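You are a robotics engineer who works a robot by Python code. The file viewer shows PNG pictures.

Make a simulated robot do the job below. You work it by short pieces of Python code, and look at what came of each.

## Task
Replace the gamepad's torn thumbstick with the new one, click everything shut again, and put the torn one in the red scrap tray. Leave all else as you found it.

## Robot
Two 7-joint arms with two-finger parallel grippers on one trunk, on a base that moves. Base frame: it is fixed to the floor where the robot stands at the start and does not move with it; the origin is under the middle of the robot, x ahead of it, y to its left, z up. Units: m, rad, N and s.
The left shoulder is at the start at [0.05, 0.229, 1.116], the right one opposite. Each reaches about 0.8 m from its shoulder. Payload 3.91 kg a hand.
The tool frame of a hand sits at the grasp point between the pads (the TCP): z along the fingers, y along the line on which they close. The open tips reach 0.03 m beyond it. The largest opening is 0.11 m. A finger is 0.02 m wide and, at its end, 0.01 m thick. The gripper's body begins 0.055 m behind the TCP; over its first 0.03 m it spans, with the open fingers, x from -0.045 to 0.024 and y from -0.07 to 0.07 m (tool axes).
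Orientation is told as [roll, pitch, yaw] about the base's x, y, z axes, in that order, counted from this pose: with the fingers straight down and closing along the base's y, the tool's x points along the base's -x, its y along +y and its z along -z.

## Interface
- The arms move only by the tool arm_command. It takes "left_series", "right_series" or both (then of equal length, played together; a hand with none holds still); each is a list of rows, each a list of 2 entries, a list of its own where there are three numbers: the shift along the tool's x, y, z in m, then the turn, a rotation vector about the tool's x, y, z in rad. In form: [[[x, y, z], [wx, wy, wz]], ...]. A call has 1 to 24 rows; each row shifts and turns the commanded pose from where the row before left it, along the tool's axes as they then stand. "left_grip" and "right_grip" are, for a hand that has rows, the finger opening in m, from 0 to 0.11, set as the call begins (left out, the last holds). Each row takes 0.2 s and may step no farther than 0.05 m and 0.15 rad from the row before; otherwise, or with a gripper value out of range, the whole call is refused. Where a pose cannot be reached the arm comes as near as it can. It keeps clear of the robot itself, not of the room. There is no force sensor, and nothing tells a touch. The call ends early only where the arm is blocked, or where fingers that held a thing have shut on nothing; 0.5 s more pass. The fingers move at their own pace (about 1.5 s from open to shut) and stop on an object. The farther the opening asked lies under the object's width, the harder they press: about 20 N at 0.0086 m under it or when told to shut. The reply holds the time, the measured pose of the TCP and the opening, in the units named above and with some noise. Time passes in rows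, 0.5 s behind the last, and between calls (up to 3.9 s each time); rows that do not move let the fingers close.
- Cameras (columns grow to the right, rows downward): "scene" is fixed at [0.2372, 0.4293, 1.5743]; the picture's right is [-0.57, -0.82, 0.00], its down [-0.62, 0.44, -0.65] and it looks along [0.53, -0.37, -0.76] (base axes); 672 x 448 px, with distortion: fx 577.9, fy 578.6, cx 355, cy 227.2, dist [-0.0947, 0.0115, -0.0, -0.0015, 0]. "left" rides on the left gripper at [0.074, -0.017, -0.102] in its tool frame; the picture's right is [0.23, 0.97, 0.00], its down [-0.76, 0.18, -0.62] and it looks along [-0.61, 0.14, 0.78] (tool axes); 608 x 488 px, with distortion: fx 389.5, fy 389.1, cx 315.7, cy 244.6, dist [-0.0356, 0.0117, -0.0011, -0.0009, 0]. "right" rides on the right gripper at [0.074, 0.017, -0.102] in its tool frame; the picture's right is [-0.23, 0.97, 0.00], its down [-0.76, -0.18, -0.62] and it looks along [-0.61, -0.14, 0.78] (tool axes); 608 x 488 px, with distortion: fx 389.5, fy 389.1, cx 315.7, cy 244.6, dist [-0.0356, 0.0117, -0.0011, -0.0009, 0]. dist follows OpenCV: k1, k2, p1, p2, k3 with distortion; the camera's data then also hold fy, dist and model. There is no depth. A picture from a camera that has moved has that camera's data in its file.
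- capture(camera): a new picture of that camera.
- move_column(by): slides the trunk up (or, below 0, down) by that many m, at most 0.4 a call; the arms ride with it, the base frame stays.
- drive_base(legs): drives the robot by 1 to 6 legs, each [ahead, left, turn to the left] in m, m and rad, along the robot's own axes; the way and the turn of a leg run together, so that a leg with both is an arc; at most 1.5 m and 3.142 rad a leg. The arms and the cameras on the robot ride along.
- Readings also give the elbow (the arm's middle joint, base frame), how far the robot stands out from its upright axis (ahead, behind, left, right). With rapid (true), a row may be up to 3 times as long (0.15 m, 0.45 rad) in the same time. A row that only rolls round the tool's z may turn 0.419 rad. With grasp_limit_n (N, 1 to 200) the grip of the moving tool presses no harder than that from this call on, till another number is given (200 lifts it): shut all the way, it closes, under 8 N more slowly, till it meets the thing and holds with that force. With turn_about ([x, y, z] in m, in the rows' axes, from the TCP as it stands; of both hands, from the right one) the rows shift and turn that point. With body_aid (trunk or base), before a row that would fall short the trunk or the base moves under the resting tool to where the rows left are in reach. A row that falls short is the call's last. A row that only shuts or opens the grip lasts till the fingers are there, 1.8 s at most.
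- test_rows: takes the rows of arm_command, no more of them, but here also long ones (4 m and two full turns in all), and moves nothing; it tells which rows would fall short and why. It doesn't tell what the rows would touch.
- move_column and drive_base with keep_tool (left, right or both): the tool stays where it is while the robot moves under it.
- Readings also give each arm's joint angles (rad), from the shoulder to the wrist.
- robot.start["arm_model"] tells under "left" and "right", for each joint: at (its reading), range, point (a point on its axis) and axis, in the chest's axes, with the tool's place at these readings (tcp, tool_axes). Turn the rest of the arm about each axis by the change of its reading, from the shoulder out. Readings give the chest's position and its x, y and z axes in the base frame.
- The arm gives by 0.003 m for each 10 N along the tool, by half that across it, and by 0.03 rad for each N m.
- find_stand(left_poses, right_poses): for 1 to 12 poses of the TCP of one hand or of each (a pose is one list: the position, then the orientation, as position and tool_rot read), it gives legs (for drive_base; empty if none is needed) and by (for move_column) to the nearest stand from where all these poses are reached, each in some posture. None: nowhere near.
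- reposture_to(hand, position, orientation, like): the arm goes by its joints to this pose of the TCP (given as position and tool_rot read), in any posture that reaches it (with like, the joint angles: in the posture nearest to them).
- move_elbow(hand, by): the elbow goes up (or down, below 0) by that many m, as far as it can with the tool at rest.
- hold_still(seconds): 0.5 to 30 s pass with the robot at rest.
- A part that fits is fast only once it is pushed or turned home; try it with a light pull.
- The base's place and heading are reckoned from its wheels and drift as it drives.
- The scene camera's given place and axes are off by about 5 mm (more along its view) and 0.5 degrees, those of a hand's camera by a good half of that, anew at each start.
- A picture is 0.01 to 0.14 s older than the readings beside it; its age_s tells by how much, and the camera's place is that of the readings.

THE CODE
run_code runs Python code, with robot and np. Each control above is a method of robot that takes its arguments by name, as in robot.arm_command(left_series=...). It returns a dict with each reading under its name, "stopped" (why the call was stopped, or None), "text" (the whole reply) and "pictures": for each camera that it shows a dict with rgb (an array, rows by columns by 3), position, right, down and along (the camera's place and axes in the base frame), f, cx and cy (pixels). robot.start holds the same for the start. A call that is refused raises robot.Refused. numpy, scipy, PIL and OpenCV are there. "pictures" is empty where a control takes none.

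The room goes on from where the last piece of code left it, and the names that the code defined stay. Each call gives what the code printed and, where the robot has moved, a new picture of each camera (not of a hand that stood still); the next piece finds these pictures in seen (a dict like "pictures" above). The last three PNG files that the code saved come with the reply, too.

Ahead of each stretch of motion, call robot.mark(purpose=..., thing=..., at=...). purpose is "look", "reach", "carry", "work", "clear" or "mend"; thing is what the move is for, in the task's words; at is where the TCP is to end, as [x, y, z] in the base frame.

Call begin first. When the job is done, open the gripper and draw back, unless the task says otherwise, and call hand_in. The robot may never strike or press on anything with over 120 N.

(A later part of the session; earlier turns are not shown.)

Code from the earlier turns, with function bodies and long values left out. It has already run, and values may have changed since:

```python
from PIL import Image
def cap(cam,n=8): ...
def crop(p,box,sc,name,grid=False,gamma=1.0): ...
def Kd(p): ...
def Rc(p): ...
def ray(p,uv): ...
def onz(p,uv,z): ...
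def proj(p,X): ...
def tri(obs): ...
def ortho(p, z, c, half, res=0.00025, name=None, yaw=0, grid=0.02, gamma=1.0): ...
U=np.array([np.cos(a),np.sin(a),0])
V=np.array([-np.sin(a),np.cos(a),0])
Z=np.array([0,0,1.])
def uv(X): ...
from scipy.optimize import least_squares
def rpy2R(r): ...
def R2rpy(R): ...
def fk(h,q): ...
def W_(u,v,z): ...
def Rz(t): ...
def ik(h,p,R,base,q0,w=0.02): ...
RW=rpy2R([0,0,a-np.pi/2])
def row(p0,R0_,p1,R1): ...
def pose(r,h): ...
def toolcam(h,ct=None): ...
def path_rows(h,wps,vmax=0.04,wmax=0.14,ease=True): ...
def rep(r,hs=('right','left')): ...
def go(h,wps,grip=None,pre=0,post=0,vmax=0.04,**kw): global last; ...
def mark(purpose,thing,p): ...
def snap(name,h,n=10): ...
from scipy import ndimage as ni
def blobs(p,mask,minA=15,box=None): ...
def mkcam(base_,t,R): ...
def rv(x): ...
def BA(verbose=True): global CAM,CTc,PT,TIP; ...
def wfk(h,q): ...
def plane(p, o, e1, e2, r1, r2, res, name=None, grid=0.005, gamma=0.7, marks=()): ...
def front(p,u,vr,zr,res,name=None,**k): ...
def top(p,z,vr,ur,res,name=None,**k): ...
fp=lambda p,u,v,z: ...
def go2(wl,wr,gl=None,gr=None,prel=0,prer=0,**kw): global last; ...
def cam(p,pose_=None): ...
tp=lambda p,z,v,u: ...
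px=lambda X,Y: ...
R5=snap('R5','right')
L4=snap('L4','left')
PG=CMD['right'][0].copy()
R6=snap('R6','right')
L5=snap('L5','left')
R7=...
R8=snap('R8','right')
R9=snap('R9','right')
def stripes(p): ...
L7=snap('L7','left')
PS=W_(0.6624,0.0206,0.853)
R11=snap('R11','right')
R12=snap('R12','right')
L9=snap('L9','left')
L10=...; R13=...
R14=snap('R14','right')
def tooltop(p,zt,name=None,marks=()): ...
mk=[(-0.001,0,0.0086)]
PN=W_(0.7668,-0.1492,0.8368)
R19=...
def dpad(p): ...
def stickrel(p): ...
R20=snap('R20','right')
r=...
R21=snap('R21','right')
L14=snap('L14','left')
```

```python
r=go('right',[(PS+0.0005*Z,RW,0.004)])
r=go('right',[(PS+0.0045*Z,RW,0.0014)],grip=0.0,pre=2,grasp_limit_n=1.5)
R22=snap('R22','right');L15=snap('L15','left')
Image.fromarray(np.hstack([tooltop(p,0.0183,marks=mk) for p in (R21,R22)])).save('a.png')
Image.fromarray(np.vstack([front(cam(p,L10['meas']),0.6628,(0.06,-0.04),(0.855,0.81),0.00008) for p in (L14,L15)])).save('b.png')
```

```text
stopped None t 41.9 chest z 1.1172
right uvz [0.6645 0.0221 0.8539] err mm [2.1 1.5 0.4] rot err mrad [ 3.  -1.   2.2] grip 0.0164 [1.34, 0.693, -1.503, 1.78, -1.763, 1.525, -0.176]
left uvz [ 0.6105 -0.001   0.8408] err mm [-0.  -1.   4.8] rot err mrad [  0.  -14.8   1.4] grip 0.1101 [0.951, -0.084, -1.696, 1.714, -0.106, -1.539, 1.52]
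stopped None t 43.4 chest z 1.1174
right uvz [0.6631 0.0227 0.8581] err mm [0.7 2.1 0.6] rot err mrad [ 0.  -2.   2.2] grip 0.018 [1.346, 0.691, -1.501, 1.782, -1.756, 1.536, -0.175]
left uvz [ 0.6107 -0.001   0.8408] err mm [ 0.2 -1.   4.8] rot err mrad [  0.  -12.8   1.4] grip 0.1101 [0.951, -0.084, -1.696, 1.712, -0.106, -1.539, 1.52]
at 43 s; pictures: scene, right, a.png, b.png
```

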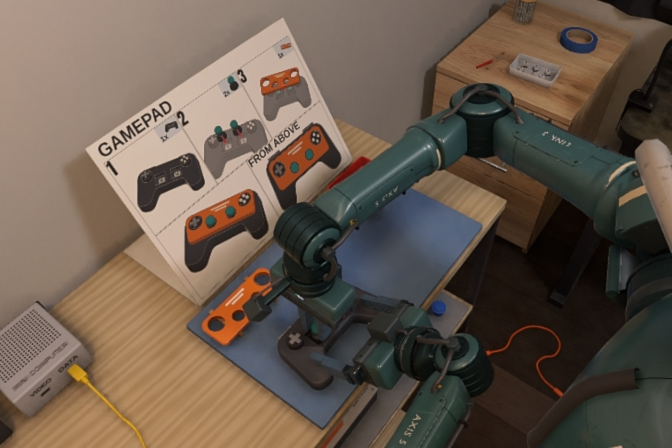

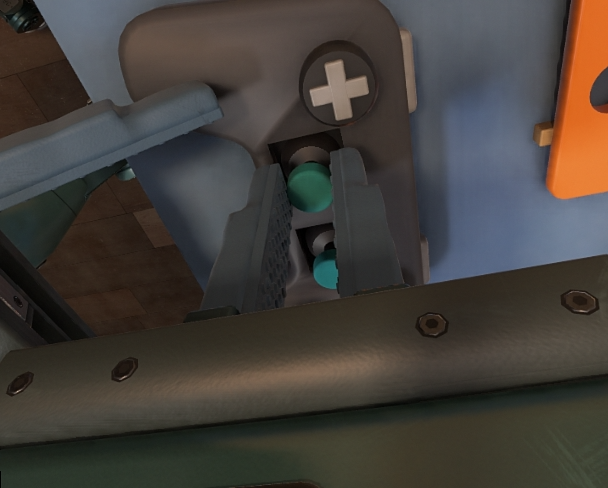

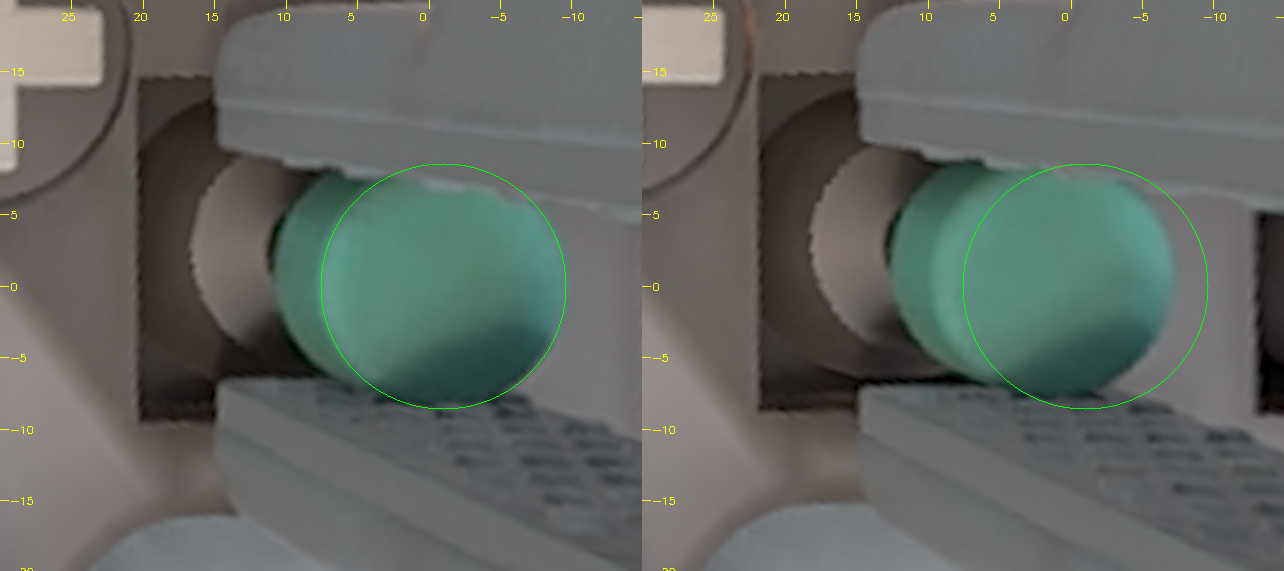

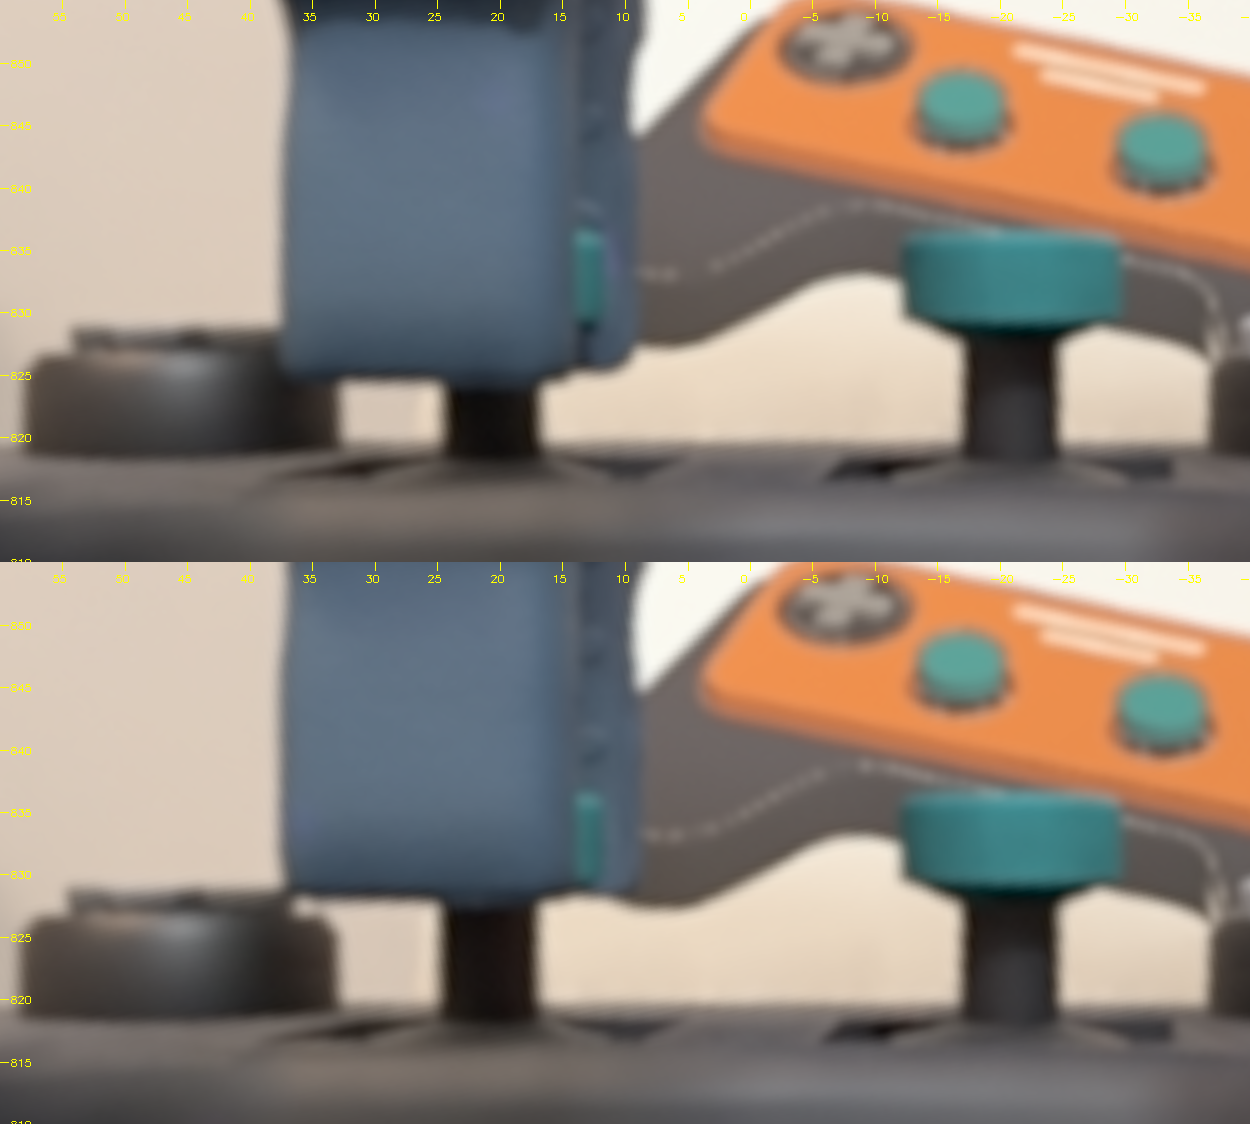

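```python
PR2=W_(0.794,0.0425,0.8308)
mark('reach','faceplate',PR2)
r=go('right',[(PS+0.02*Z,RW,0.008),(W_(0.69,0.025,0.879),RW,0.03),(W_(0.775,0.039,0.864),RW,0.03),(PR2+0.018*Z,RW,0.025),(PR2+0.011*Z,RW,0.008),(PR2,RW,0.006)],grip=0.068,pre=1)
R23=snap('R23','right');L16=snap('L16','left')
for p in (R5,R8,R23): print(stripes(p).ravel())
Image.fromarray(np.vstack([front(cam(p,L10['meas']),0.6628,(0.06,-0.04),(0.855,0.81),0.00008) for p in (L7,L16)])).save('b.png')
```

```text
stopped None t 46.6 chest z 1.1174
right uvz [0.7926 0.0436 0.8313] err mm [-1.4  1.1  0.5] rot err mrad [ 0.  -2.   3.2] grip 0.0676 [1.351, 0.424, -1.491, 1.073, -1.744, 1.466, -0.614]
left uvz [ 0.6104 -0.0011  0.8408] err mm [-0.1 -1.1  4.8] rot err mrad [  0.  -14.8   1.4] grip 0.1101 [0.951, -0.084, -1.696, 1.712, -0.106, -1.539, 1.52]
[360.43 171.03 860.   344.72 177.95 500.  ]
[360.36 170.9  848.   344.71 177.94 501.  ]
[360.11 170.53 874.   344.39 177.83 516.  ]
at 47 s; pictures: scene, right, b.png
```

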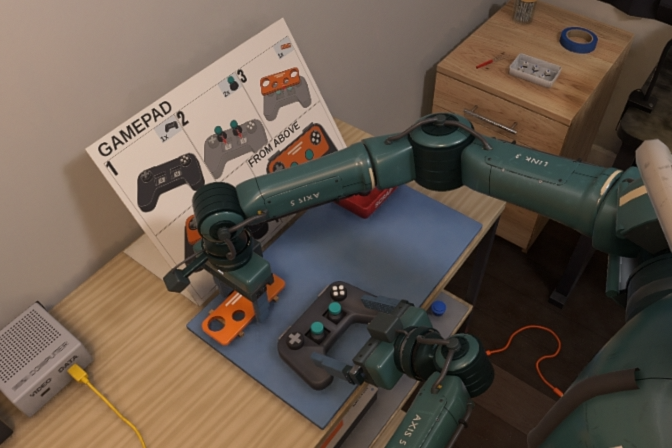

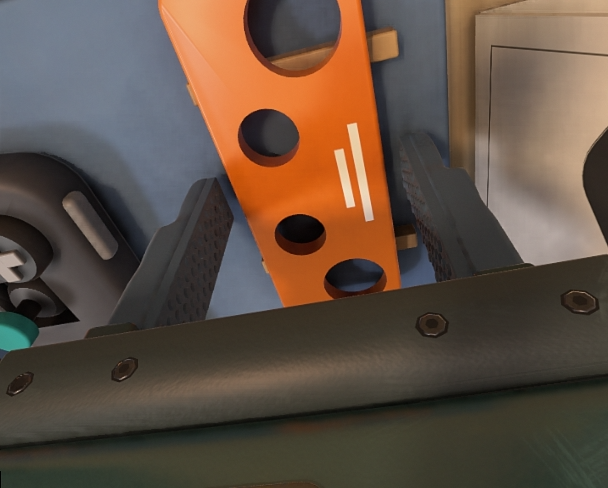

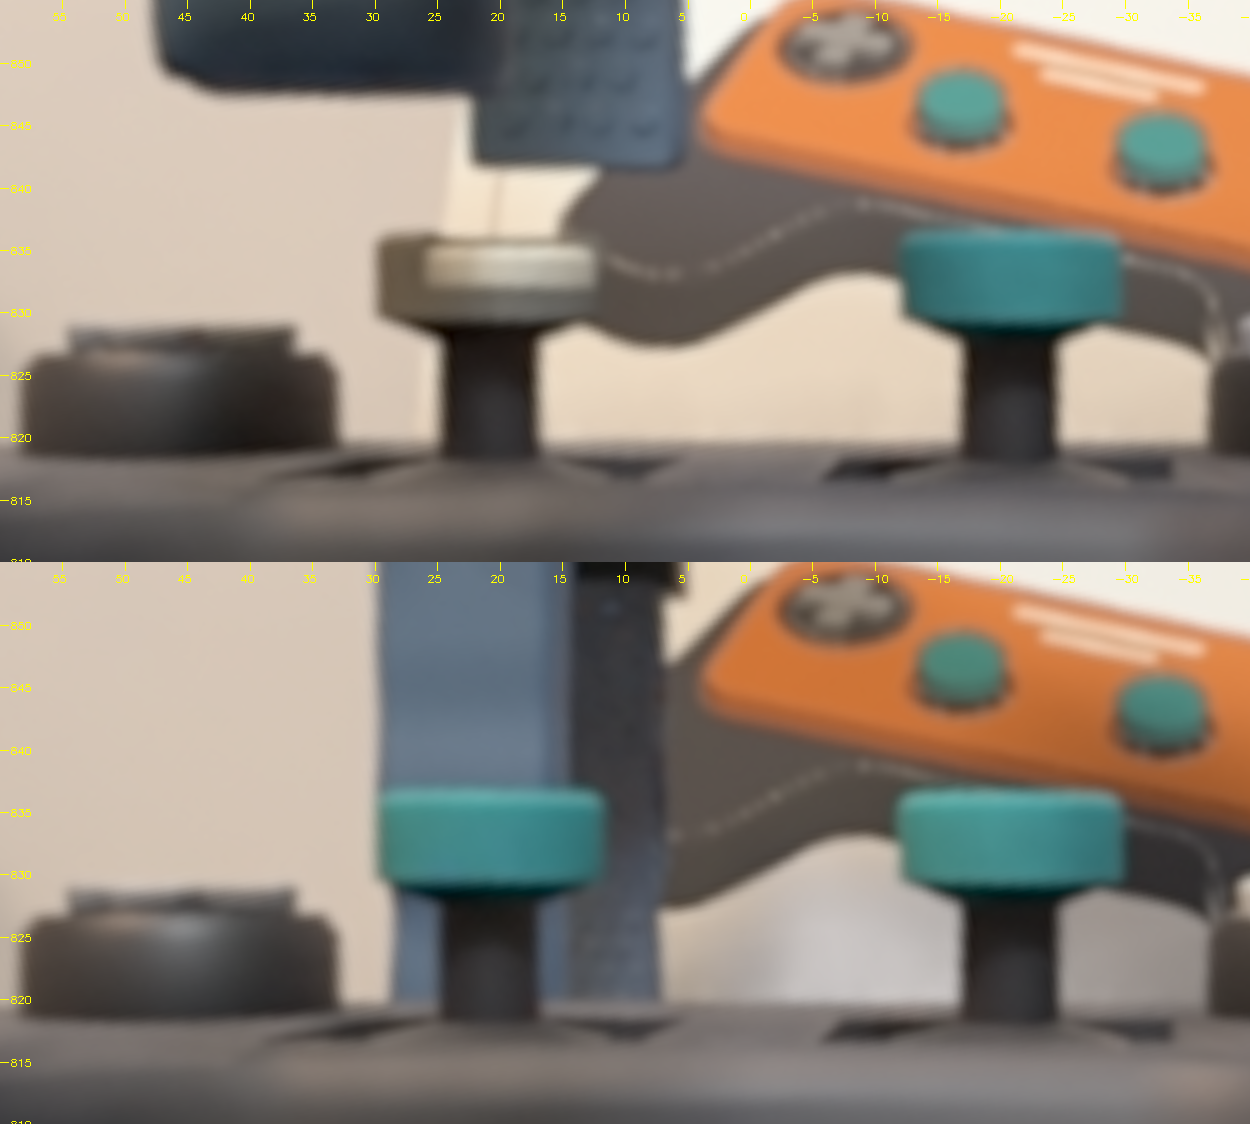

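```python
def plateim(p,zt=0.0238):
    c=mkcam(p,*CTc['right'])
    return plane(c,np.array([0,0,zt]),np.array([1.,0,0]),np.array([0,1.,0]),(0.06,-0.06),(0.035,-0.035),0.0001,None,gamma=1,grid=0).astype(float)
def holes(p):
    im=plateim(p);ch=im[...,0]-im[...,2];out=[]
    for cx,cy,rr,angs in [(0.0208,-0.009,0.010,(0,360)),(-0.0208,-0.009,0.010,(0,360)),(0.0515,0.0075,0.0137,(-100,130)),(-0.0515,0.0075,0.0137,(80,280))]:
        pts=[]
        for t in np.radians(np.arange(*angs,4)):
            rs=np.arange(rr+0.003,rr-0.003,-0.00002);X=(0.06-cx+rs*np.cos(t))/1e-4;Y=(0.035-cy+rs*np.sin(t))/1e-4
            v=ni.gaussian_filter1d(ni.map_coordinates(im[...,0],[Y,X],order=1),8,order=1);k=np.argmin(v);pts.append((60-X[k]*.1,35-Y[k]*.1))
        pts=np.array(pts);f=least_squares(lambda q:np.linalg.norm(pts-q[:2],axis=1)-q[2],[cx*1e3,cy*1e3,rr*1e3],loss='cauchy',f_scale=0.1);out.append(f.x)
    return np.round(np.ravel(out),2)
for p in (R6,R7,R8,R9,R23): print(holes(p))
```

```text
[ 21.09  -8.83  10.19 -20.07  -8.81  10.2   51.48   7.85  13.72 -50.3    7.87  13.68]
[ 21.12  -8.83  10.19 -19.97  -8.79  10.15  51.49   7.82  13.71 -50.3    7.87  13.69]
[ 21.12  -8.83  10.19 -19.98  -8.79  10.15  51.5    7.84  13.73 -50.27   7.86  13.65]
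[ 21.26  -9.45  10.33 -20.41  -9.38  10.28  52.08   7.39  13.92 -51.12   7.54  13.85]
[ 21.25  -9.13  10.26 -20.14  -9.03  10.22  51.89   7.62  13.82 -50.63   7.82  13.79]
at 47 s; pictures: none, as the robot has not moved
```

```python
PR2=PR2+0.0011*Z
r=go('right',[(PR2,RW)],grip=0.062,grasp_limit_n=200)
r=go('right',[],grip=0.04)
R24=snap('R24','right');print(holes(R24))
if 0.052<r['right_gripper_width']<0.058:
    mark('carry','faceplate',PG)
    r=go('right',[(PR2+0.012*Z,RW,0.012),(W_(0.786,0.040,0.86),RW,0.02),(W_(0.75,0.028,0.88),RW,0.022),(PG+0.032*Z+0.008*U+0.002*V,RW,0.026),(PG+0.027*Z,RW,0.01),(PG+0.0215*Z,RW,0.006)])
    R25=snap('R25','right');L17=snap('L17','left');print(holes(R25))
    def platerel(p):
        h=holes(p).reshape(4,3);t,R=p['meas'];b=uv(t+R@[h[2,0]/1e3,h[2,1]/1e3,0.0238]);d,A=dpad(p);return np.round((b[:2]-d)*1000,2),round(b[2],4),A
    for p in (R5,R6,R25): print(platerel(p))
    Image.fromarray(np.vstack([front(cam(p,L10['meas']),0.6445,(0.08,-0.08),(0.86,0.81),0.000125) for p in (L5,L17)])).save('a.png')
    top(cam(R25),0.8287,(0.08,-0.08),(0.72,0.62),0.000125,'b.png',marks=[(0.0514,0.6794,0.009)]);
```

```text
stopped None t 47.4 chest z 1.1174
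right uvz [0.7925 0.0436 0.8334] err mm [-1.5  1.1  1.5] rot err mrad [ 0.  -4.   3.2] grip 0.0615 [1.354, 0.426, -1.489, 1.073, -1.744, 1.47, -0.614]
left uvz [ 0.6105 -0.001   0.8408] err mm [-0.  -1.   4.8] rot err mrad [  0.  -14.8   1.4] grip 0.1101 [0.951, -0.084, -1.696, 1.712, -0.106, -1.539, 1.52]
stopped None t 48.0 chest z 1.1174
right uvz [0.7921 0.0439 0.8333] err mm [-1.9  1.4  1.4] rot err mrad [-2.  -5.   4.2] grip 0.0555 [1.354, 0.426, -1.489, 1.075, -1.744, 1.468, -0.613]
left uvz [ 0.6105 -0.001   0.8408] err mm [-0.  -1.   4.8] rot err mrad [  0.  -14.8   1.4] grip 0.1101 [0.951, -0.084, -1.696, 1.712, -0.106, -1.538, 1.52]
[ 21.8   -8.64  10.12 -18.98  -8.58  10.07  51.92   7.86  13.59 -49.01   8.01  13.57]
stopped None t 50.2 chest z 1.1169
right uvz [0.6693 0.0007 0.871 ] err mm [-2.2  1.2 -0.2] rot err mrad [-2.  -3.   2.2] grip 0.0551 [1.379, 0.754, -1.497, 1.805, -1.724, 1.548, -0.216]
left uvz [ 0.6105 -0.001   0.8408] err mm [-0.  -1.   4.8] rot err mrad [  0.  -14.8   1.4] grip 0.1101 [0.953, -0.084, -1.695, 1.714, -0.105, -1.539, 1.52]
[ 21.78  -8.6   10.12 -19.01  -8.55  10.08  51.89   7.88  13.56 -49.05   8.    13.58]
(array([0.13, 0.57]), np.float64(0.8261), np.int64(16865))
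(array([0.41, 1.63]), np.float64(0.8346), np.int64(16435))
(array([-1.82,  2.52]), np.float64(0.8471), np.int64(15950))
at 50 s; pictures: scene, right, a.png, b.png
```

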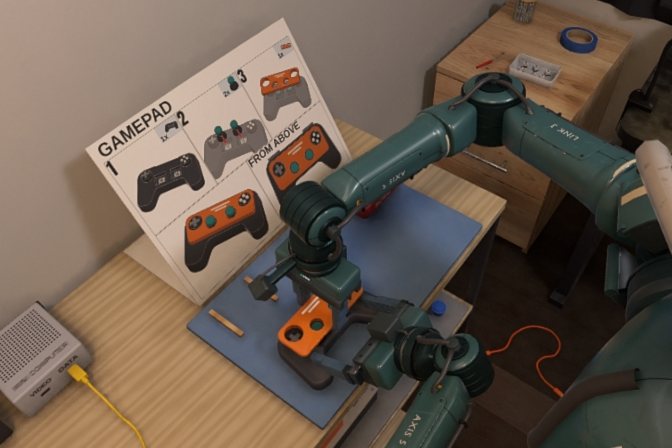

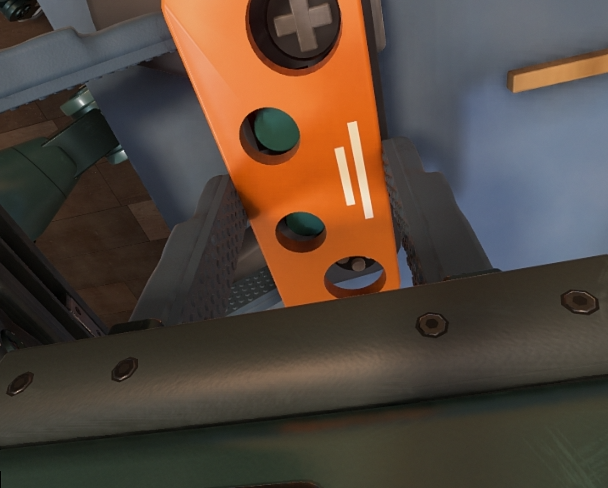

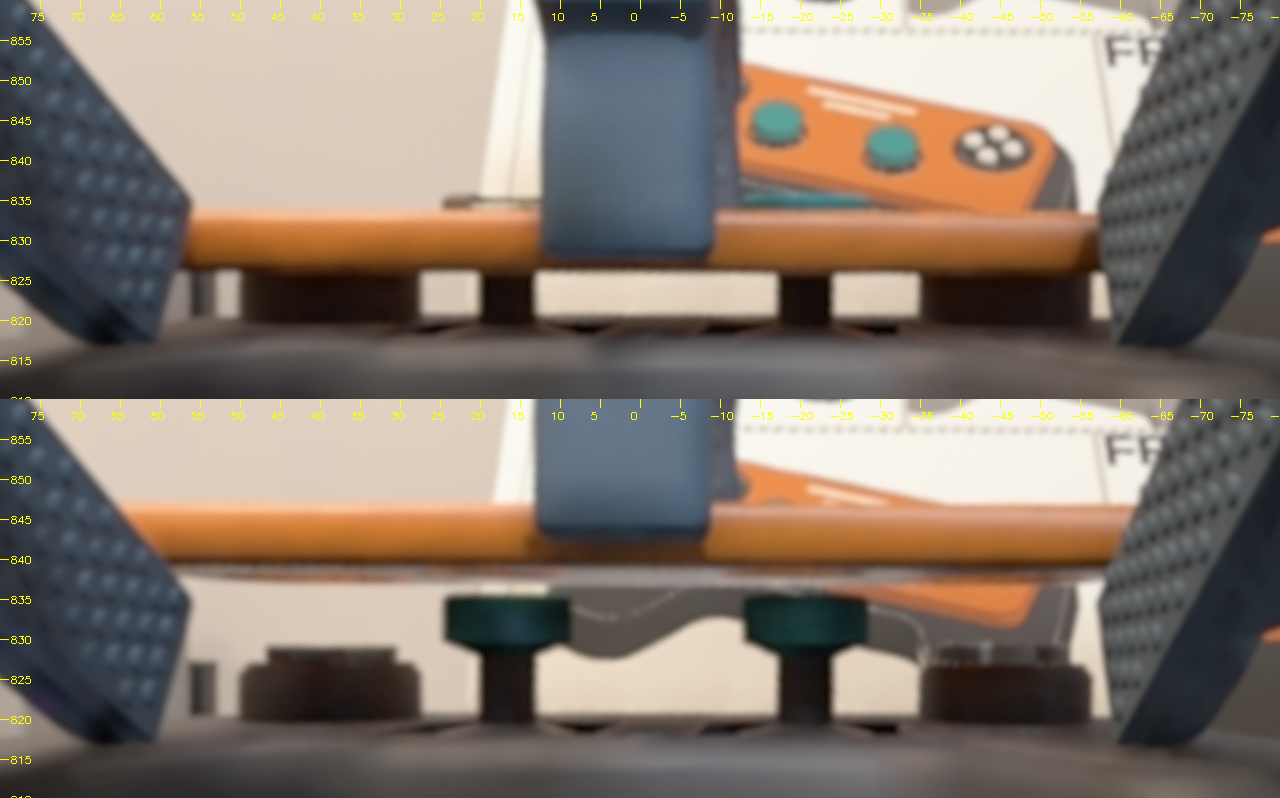

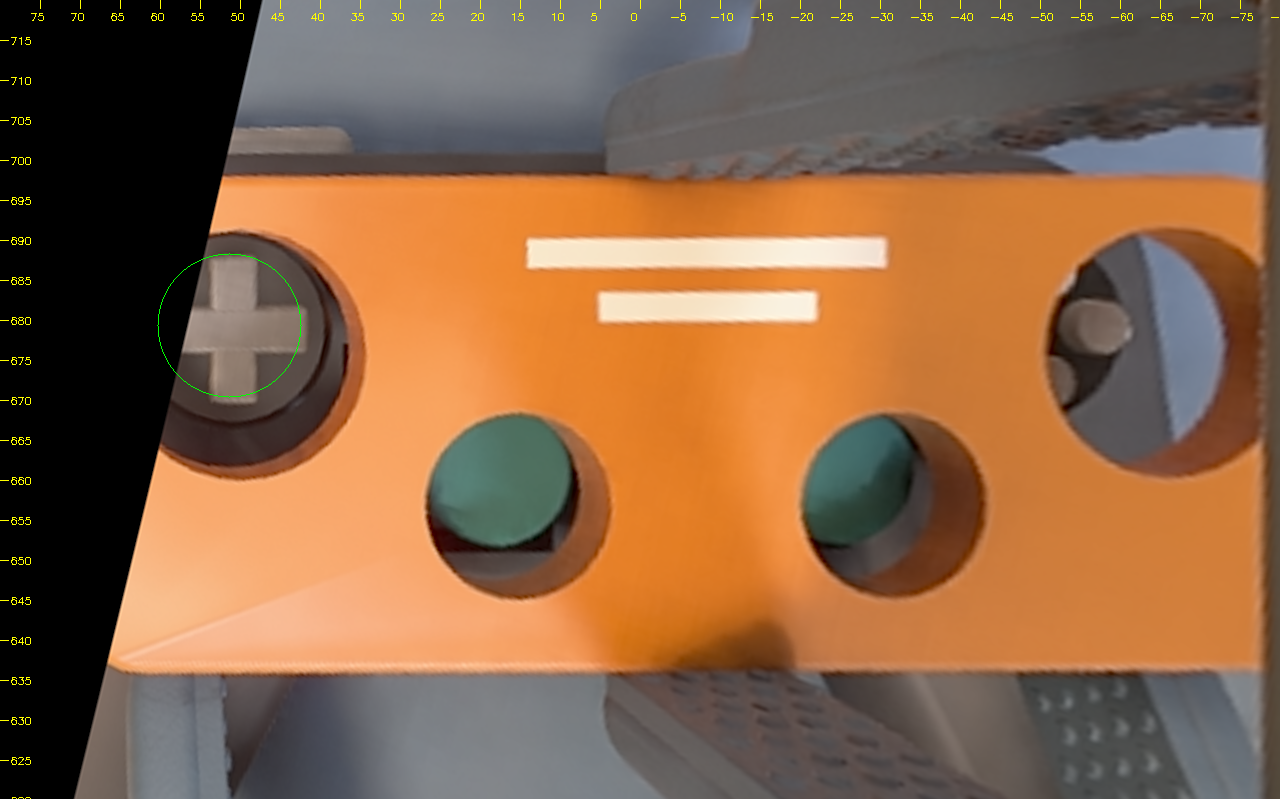

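```python
def dpad2(p):
    im=top(cam(p),0.8287,(0.0634,0.0394),(0.6914,0.6674),0.0001,grid=0,gamma=1).astype(float)[...,2]
    def mid(pr):
        g=ni.gaussian_filter1d(pr,2,order=1);return (np.argmax(g[60:120])+60+np.argmin(g[120:180])+120)/2
    x=mid(im[50:75].mean(0)+im[170:195].mean(0));y=mid(im[:,170:200].mean(1))
    return np.array([0.6914-y*1e-4,0.0634-x*1e-4])
def platerel(p,ref=None):
    h=holes(ref or p).reshape(4,3)/1e3;t,R=p['meas'];k=0.10178/(h[2,0]-h[3,0]);o=CTc['right'][0]
    P=[uv(t+R@(o+k*(np.array([x[0],x[1],0.0238])-o))) for x in h]
    return np.round((P[2][:2]-dpad2(p))*1000,2),'z',round(P[0][2],4),'yaw mrad',round((P[3][0]-P[2][0])/0.1018*1e3,1),'depth',round((o[2]+k*(0.0238-o[2]))*1e3,2)
print(platerel(R5,R6));print(platerel(R6));print(platerel(R25))
```

```text
(array([-0.07,  0.06]), 'z', np.float64(0.8263), 'yaw mrad', np.float64(4.4), 'depth', np.float64(23.8))
(array([0.34, 1.25]), 'z', np.float64(0.8347), 'yaw mrad', np.float64(4.4), 'depth', np.float64(23.8))
(array([-1.83,  1.53]), 'z', np.float64(0.8461), 'yaw mrad', np.float64(3.4), 'depth', np.float64(24.83))
at 50 s; pictures: none, as the robot has not moved
```

```python
PG2=PG+0.0015*U-0.0013*V+0.001*Z
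r=go('right',[(PG2+0.0198*Z,RW)])
R26=snap('R26','right');e=platerel(R26);print(e)
if np.linalg.norm(e[0])<0.8:
    r=go('right',[(PG2+0.0095*Z,RW,0.0026)])
    R27=snap('R27','right');e=platerel(R27,R26);print(e,stripes(R27).ravel(),stripes(R26).ravel())
L18=snap('L18','left')
front(cam(L18,L10['meas']),0.6445,(0.08,-0.08),(0.86,0.81),0.000125,'a.png');
```

```text
stopped None t 50.7 chest z 1.1169
right uvz [ 0.6721 -0.0005  0.8719] err mm [-0.9  1.3  1.4] rot err mrad [-2.  -3.   4.2] grip 0.0551 [1.379, 0.756, -1.497, 1.799, -1.724, 1.545, -0.223]
left uvz [ 0.6105 -0.001   0.8408] err mm [-0.  -1.   4.8] rot err mrad [  0.  -14.8   1.4] grip 0.1101 [0.953, -0.084, -1.695, 1.714, -0.105, -1.539, 1.52]
(array([-0.08,  0.89]), 'z', np.float64(0.847), 'yaw mrad', np.float64(5.6), 'depth', np.float64(24.85))
at 51 s; pictures: scene, a.png
```

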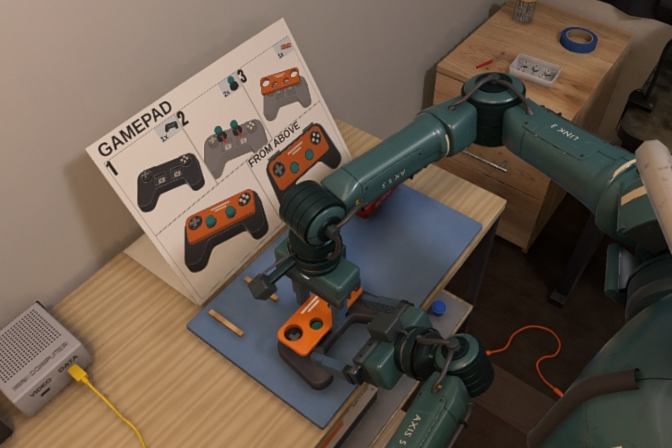

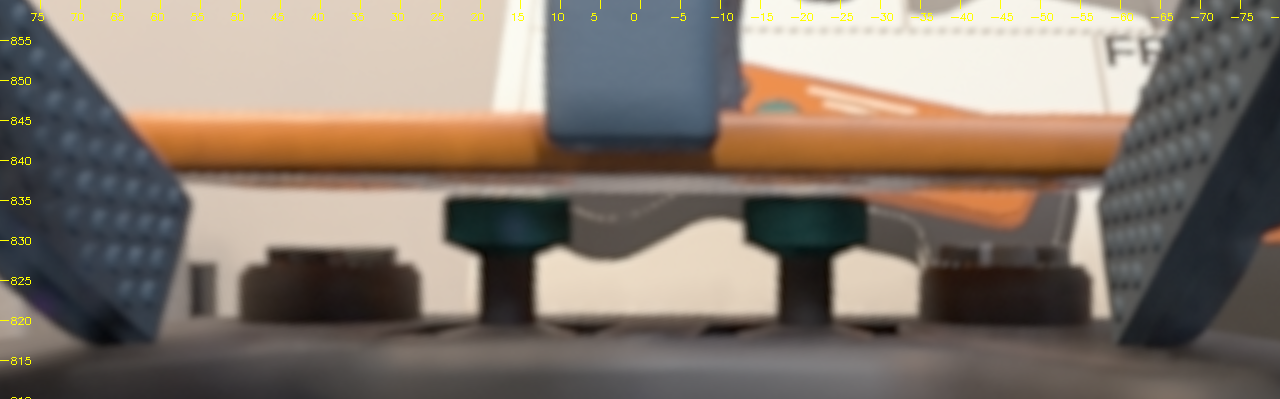

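```python
PG2=PG2-0.0007*V
r=go('right',[(PG2+0.0185*Z,RW),(PG2+0.0098*Z,RW,0.0023)])
R27=snap('R27','right');e=platerel(R27,R26);print(e,stripes(R27).ravel(),stripes(R26).ravel())
L18=snap('L18','left')
front(cam(L18,L10['meas']),0.6445,(0.08,-0.08),(0.86,0.81),0.000125,'a.png');
top(cam(R27),0.836,(0.08,-0.08),(0.72,0.62),0.000125,'b.png');
```

```text
stopped None t 52.1 chest z 1.1169
right uvz [ 0.6723 -0.0005  0.8604] err mm [-0.7  2.  -0.1] rot err mrad [-2.  -3.   4.2] grip 0.0551 [1.361, 0.756, -1.506, 1.794, -1.74, 1.527, -0.227]
left uvz [ 0.6105 -0.001   0.8408] err mm [-0.  -1.   4.8] rot err mrad [  0.  -14.8   1.4] grip 0.1101 [0.953, -0.084, -1.695, 1.714, -0.105, -1.539, 1.52]
(array([ 0.3 , -0.25]), 'z', np.float64(0.8355), 'yaw mrad', np.float64(5.6), 'depth', np.float64(24.85)) [360.03 168.57 862.   344.46 175.7  505.  ] [360.03 168.57 862.   344.47 175.73 506.  ]
at 52 s; pictures: scene, right, a.png, b.png
```

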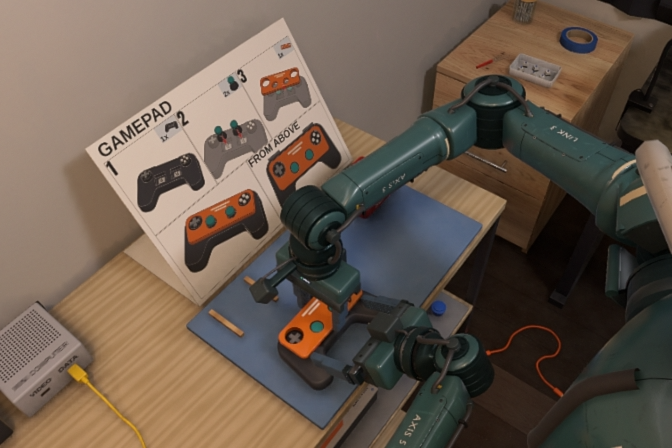

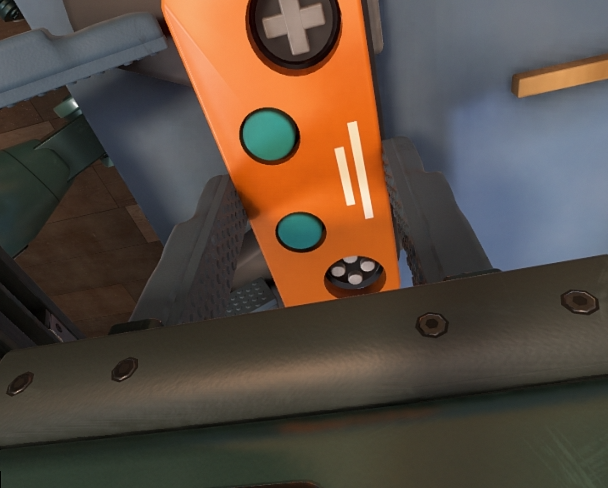

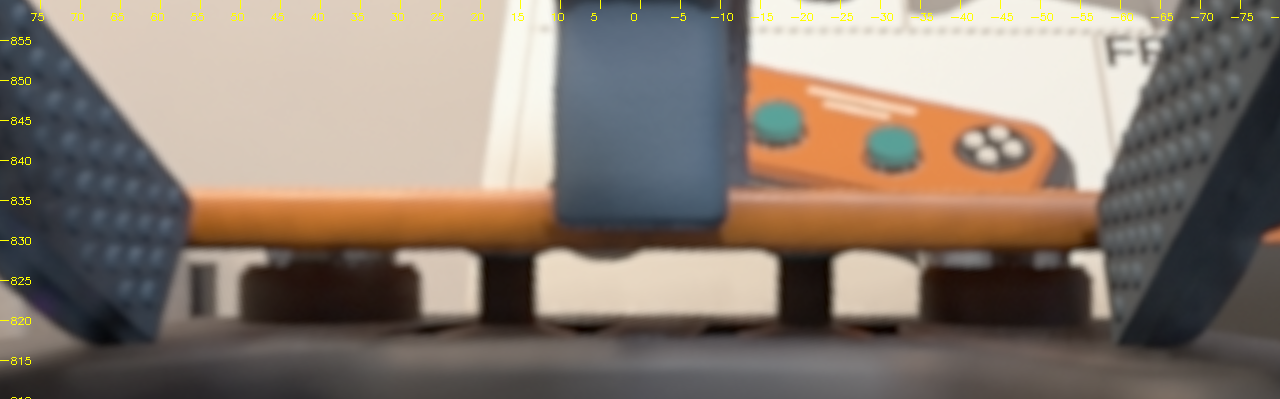

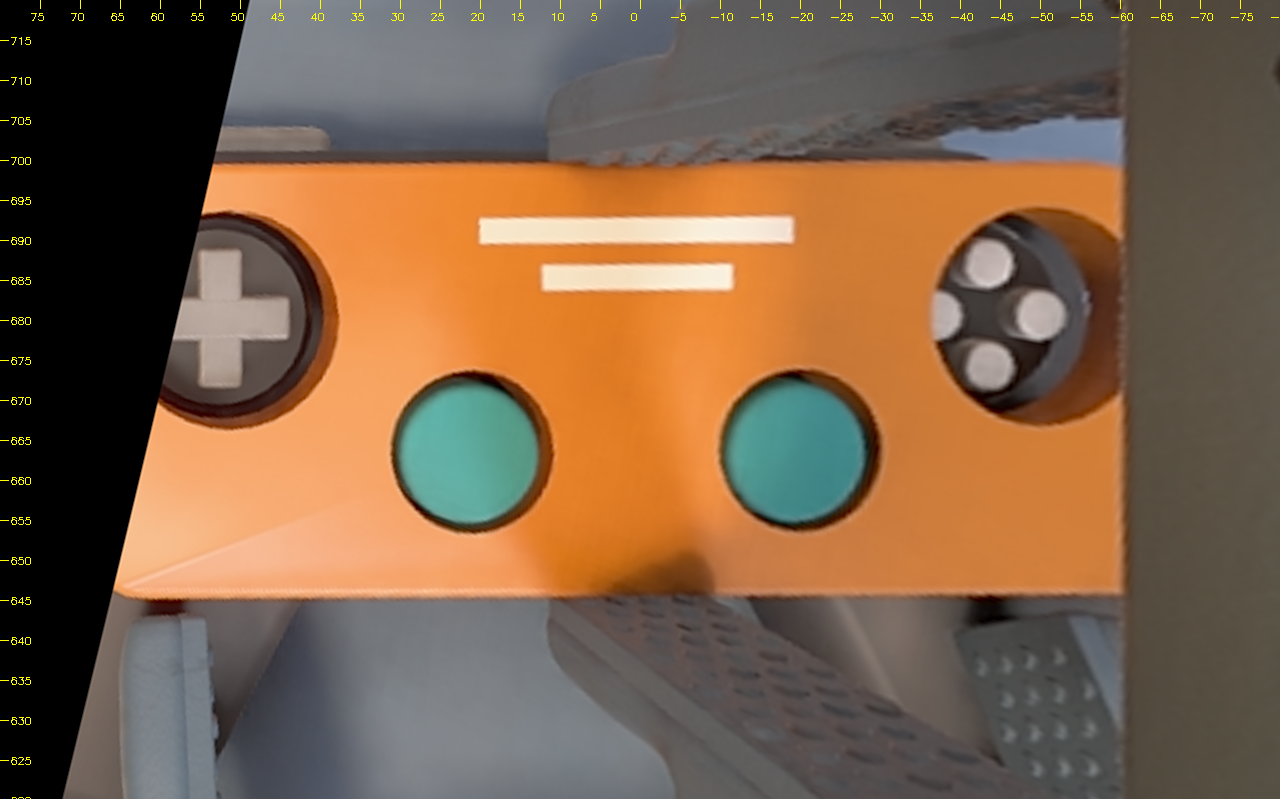

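```python
PG2=PG2+0.0002*V-0.0003*U
mark('work','faceplate',PG2)
r=go('right',[(PG2,RW,0.0025),(PG2-0.0075*Z,RW,0.002)],post=1)
R28=snap('R28','right');e=platerel(R28,R26);print(e,stripes(R28).ravel())
L19=snap('L19','left')
Image.fromarray(np.vstack([front(cam(p,L10['meas']),0.6445,(0.065,-0.065),(0.842,0.81),0.0001) for p in (L4,L19)])).save('a.png')
top(cam(R28),0.8262,(0.08,-0.08),(0.72,0.62),0.000125,'b.png');
```

```text
stopped None t 54.0 chest z 1.1171
right uvz [ 0.6714 -0.0008  0.8513] err mm [-1.3  1.5  8.1] rot err mrad [-1.  -5.   4.2] grip 0.0551 [1.34, 0.752, -1.515, 1.784, -1.761, 1.506, -0.23]
left uvz [ 0.6103 -0.0005  0.842 ] err mm [-0.2 -0.5  6. ] rot err mrad [  0.  -14.8   1.4] grip 0.1101 [0.951, -0.084, -1.696, 1.712, -0.105, -1.538, 1.52]
(array([-0.11,  0.03]), 'z', np.float64(0.8264), 'yaw mrad', np.float64(5.6), 'depth', np.float64(24.85)) [360.01 168.65 853.   344.48 175.85 500.  ]
at 54 s; pictures: scene, right, a.png, b.png
```

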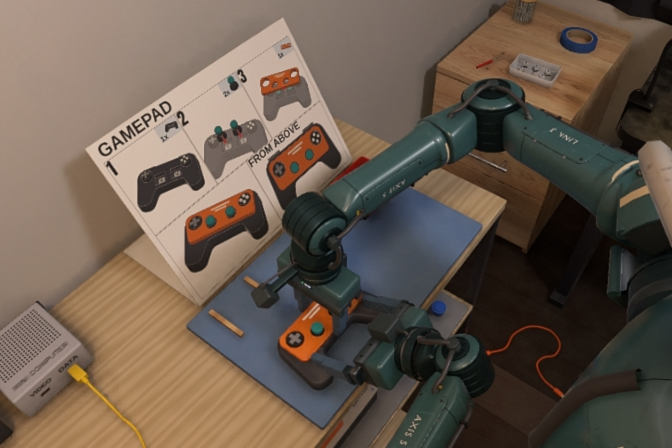

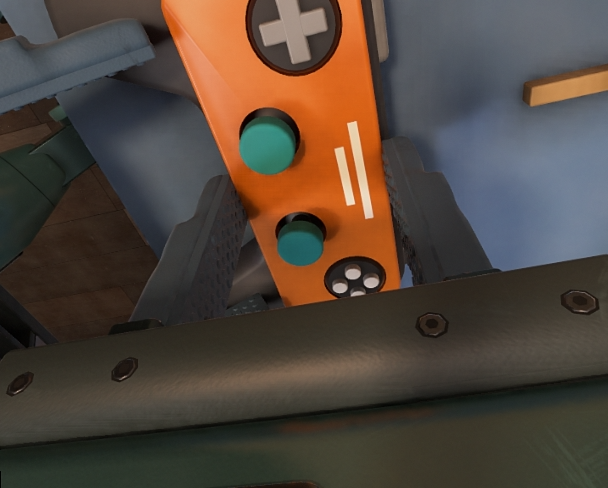

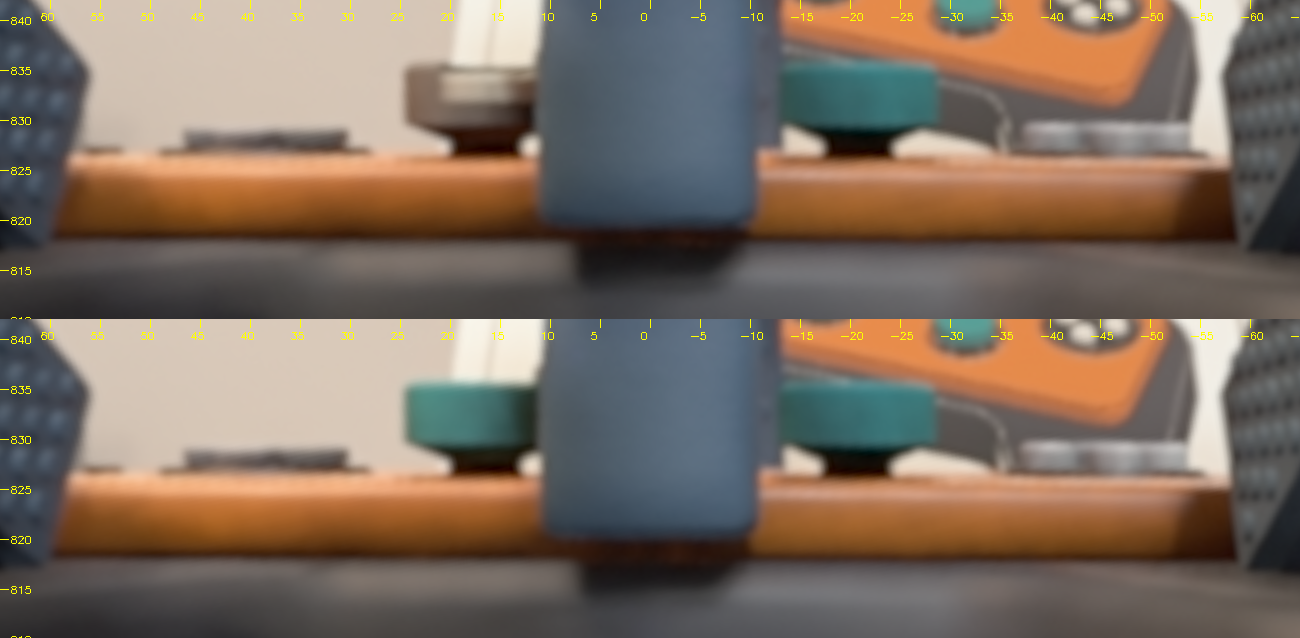

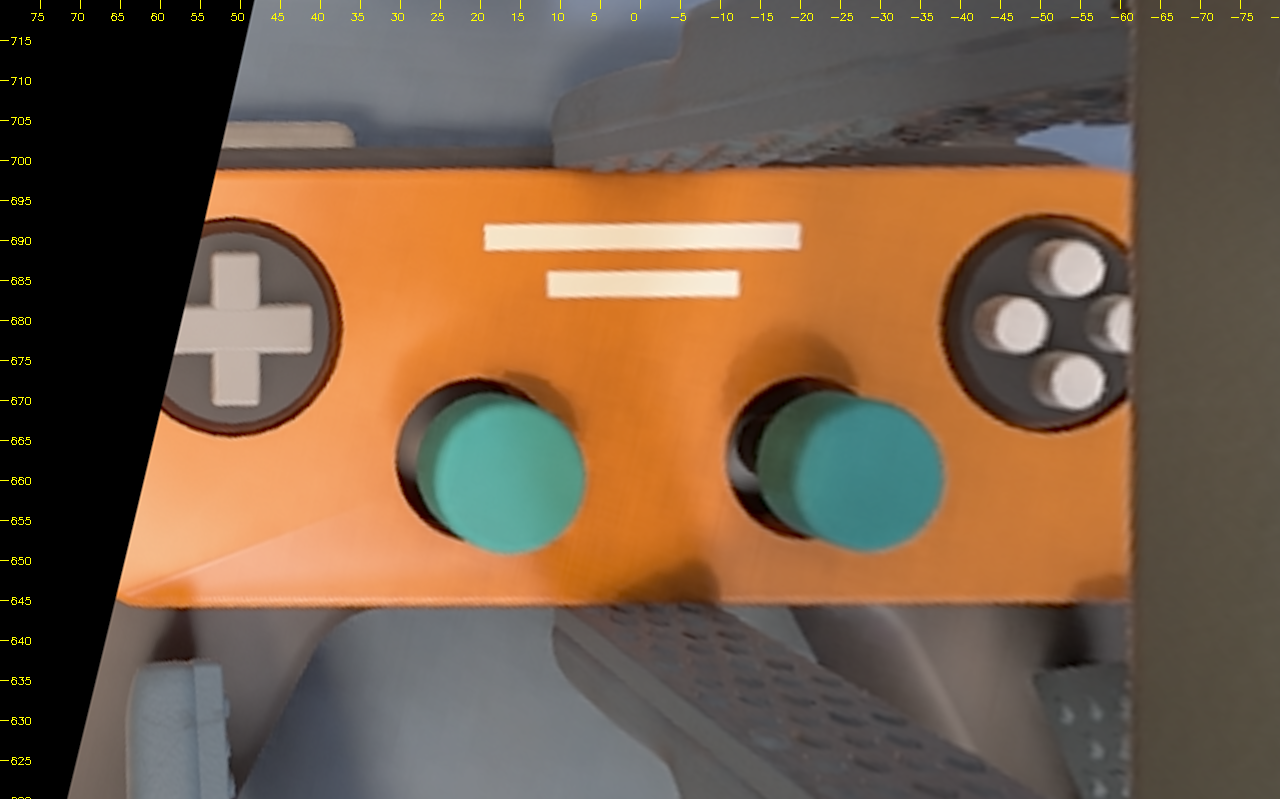

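```python
r=go('right',[(PG2,RW,0.004)])
r=go('right',[(PG2+0.0032*Z,RW,0.0011)],grip=0.0,pre=2,grasp_limit_n=1.5)
R29=snap('R29','right');L20=snap('L20','left');print(platerel(R29),stripes(R29).ravel())
Image.fromarray(np.vstack([front(cam(p,L10['meas']),0.6445,(0.065,-0.065),(0.842,0.81),0.0001) for p in (L4,L20)])).save('a.png')
```

```text
stopped None t 54.6 chest z 1.1176
right uvz [ 0.6714 -0.0008  0.8513] err mm [-1.3  1.5  0.6] rot err mrad [-1.  -5.   4.2] grip 0.0551 [1.342, 0.754, -1.515, 1.787, -1.759, 1.508, -0.229]
left uvz [ 0.6107 -0.0003  0.842 ] err mm [ 0.2 -0.3  6. ] rot err mrad [  0.  -14.8   1.4] grip 0.1101 [0.953, -0.084, -1.695, 1.714, -0.105, -1.541, 1.518]
stopped None t 56.0 chest z 1.1179
right uvz [ 0.6717 -0.0017  0.8553] err mm [-1.   0.6  1.4] rot err mrad [-1.   1.   3.2] grip 0.0559 [1.347, 0.754, -1.51, 1.782, -1.747, 1.517, -0.236]
left uvz [ 0.6108 -0.0006  0.842 ] err mm [ 0.3 -0.6  6. ] rot err mrad [  0.  -12.8   1.4] grip 0.1101 [0.953, -0.084, -1.695, 1.714, -0.105, -1.539, 1.52]
(array([ 0.72, -0.31]), 'z', np.float64(0.8296), 'yaw mrad', np.float64(2.7), 'depth', np.float64(25.66)) [359.81 167.99 852.   344.31 174.97 501.  ]
at 56 s; pictures: scene, right, a.png
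```

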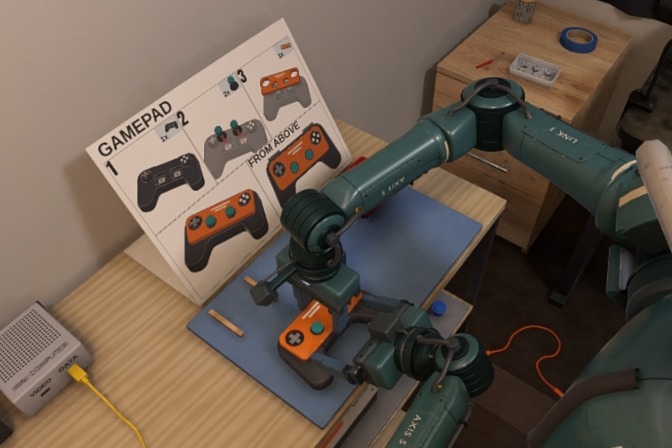

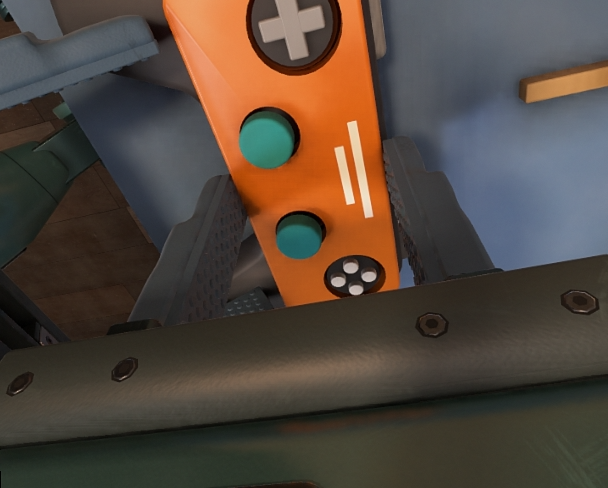

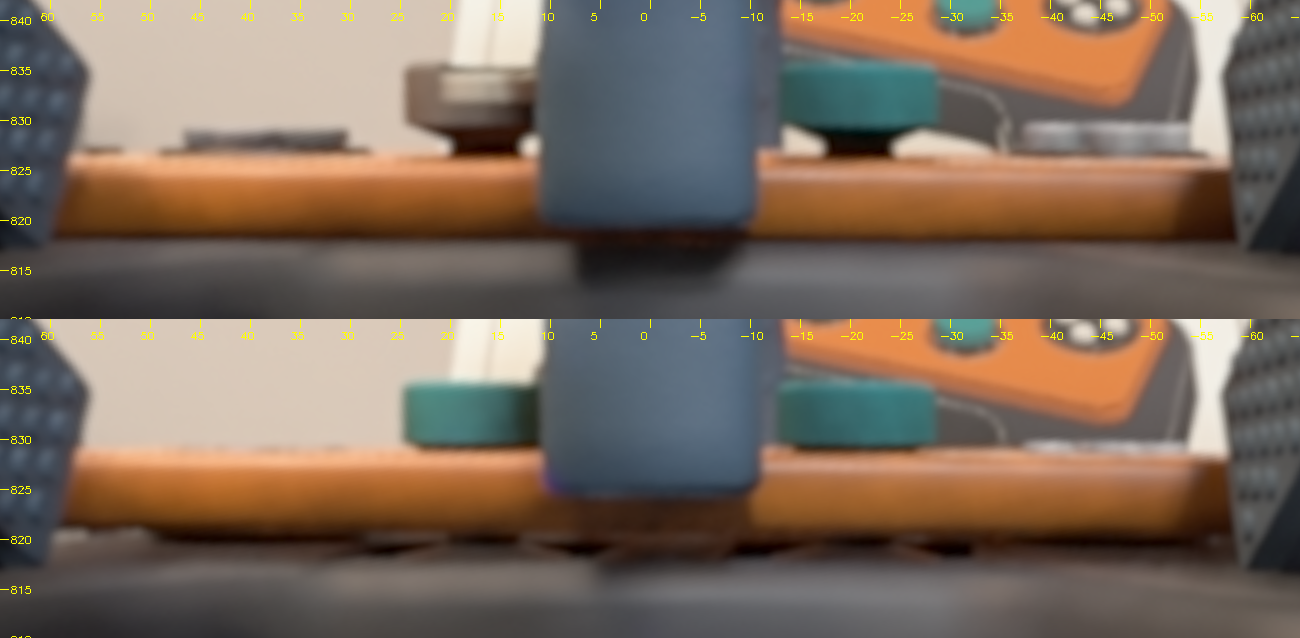

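```python
mark('mend','faceplate',PG2)
r=go('right',[],grip=0.04,grasp_limit_n=200)
PG3=PG2-0.0004*U
r=go('right',[(PG3+0.0205*Z,RW,0.0045)])
R30=snap('R30','right');L21=snap('L21','left');print(platerel(R30),holes(R30),stripes(R30).ravel())
Image.fromarray(np.vstack([front(cam(p,L10['meas']),0.6445,(0.08,-0.08),(0.86,0.81),0.000125) for p in (L17,L21)])).save('a.png')
top(cam(R30),0.836,(0.08,-0.08),(0.72,0.62),0.000125,'b.png');
```

```text
stopped None t 56.5 chest z 1.1178
right uvz [ 0.6714 -0.0017  0.8558] err mm [-1.3  0.6  1.9] rot err mrad [-2.  -1.   3.2] grip 0.055 [1.347, 0.754, -1.51, 1.785, -1.749, 1.517, -0.232]
left uvz [ 0.6108 -0.0006  0.842 ] err mm [ 0.3 -0.6  6. ] rot err mrad [  0.  -12.8   1.4] grip 0.1101 [0.953, -0.084, -1.695, 1.714, -0.105, -1.539, 1.52]
stopped None t 57.7 chest z 1.1178
right uvz [ 0.6708 -0.0005  0.8732] err mm [-1.5  1.8  2. ] rot err mrad [-1.  -1.   3.2] grip 0.0552 [1.375, 0.759, -1.491, 1.799, -1.721, 1.55, -0.229]
left uvz [ 0.6108 -0.0006  0.842 ] err mm [ 0.3 -0.6  6. ] rot err mrad [  0.  -14.8   1.4] grip 0.1101 [0.953, -0.084, -1.695, 1.714, -0.105, -1.539, 1.52]
(array([-0.09, -0.46]), 'z', np.float64(0.8475), 'yaw mrad', np.float64(3.7), 'depth', np.float64(25.64)) [ 22.05  -8.38  10.03 -18.38  -8.36   9.98  51.93   7.97  13.47 -48.36   8.02  13.47] [359.82 168.01 855.   344.32 174.97 504.  ]
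at 58 s; pictures: scene, right, a.png, b.png
```

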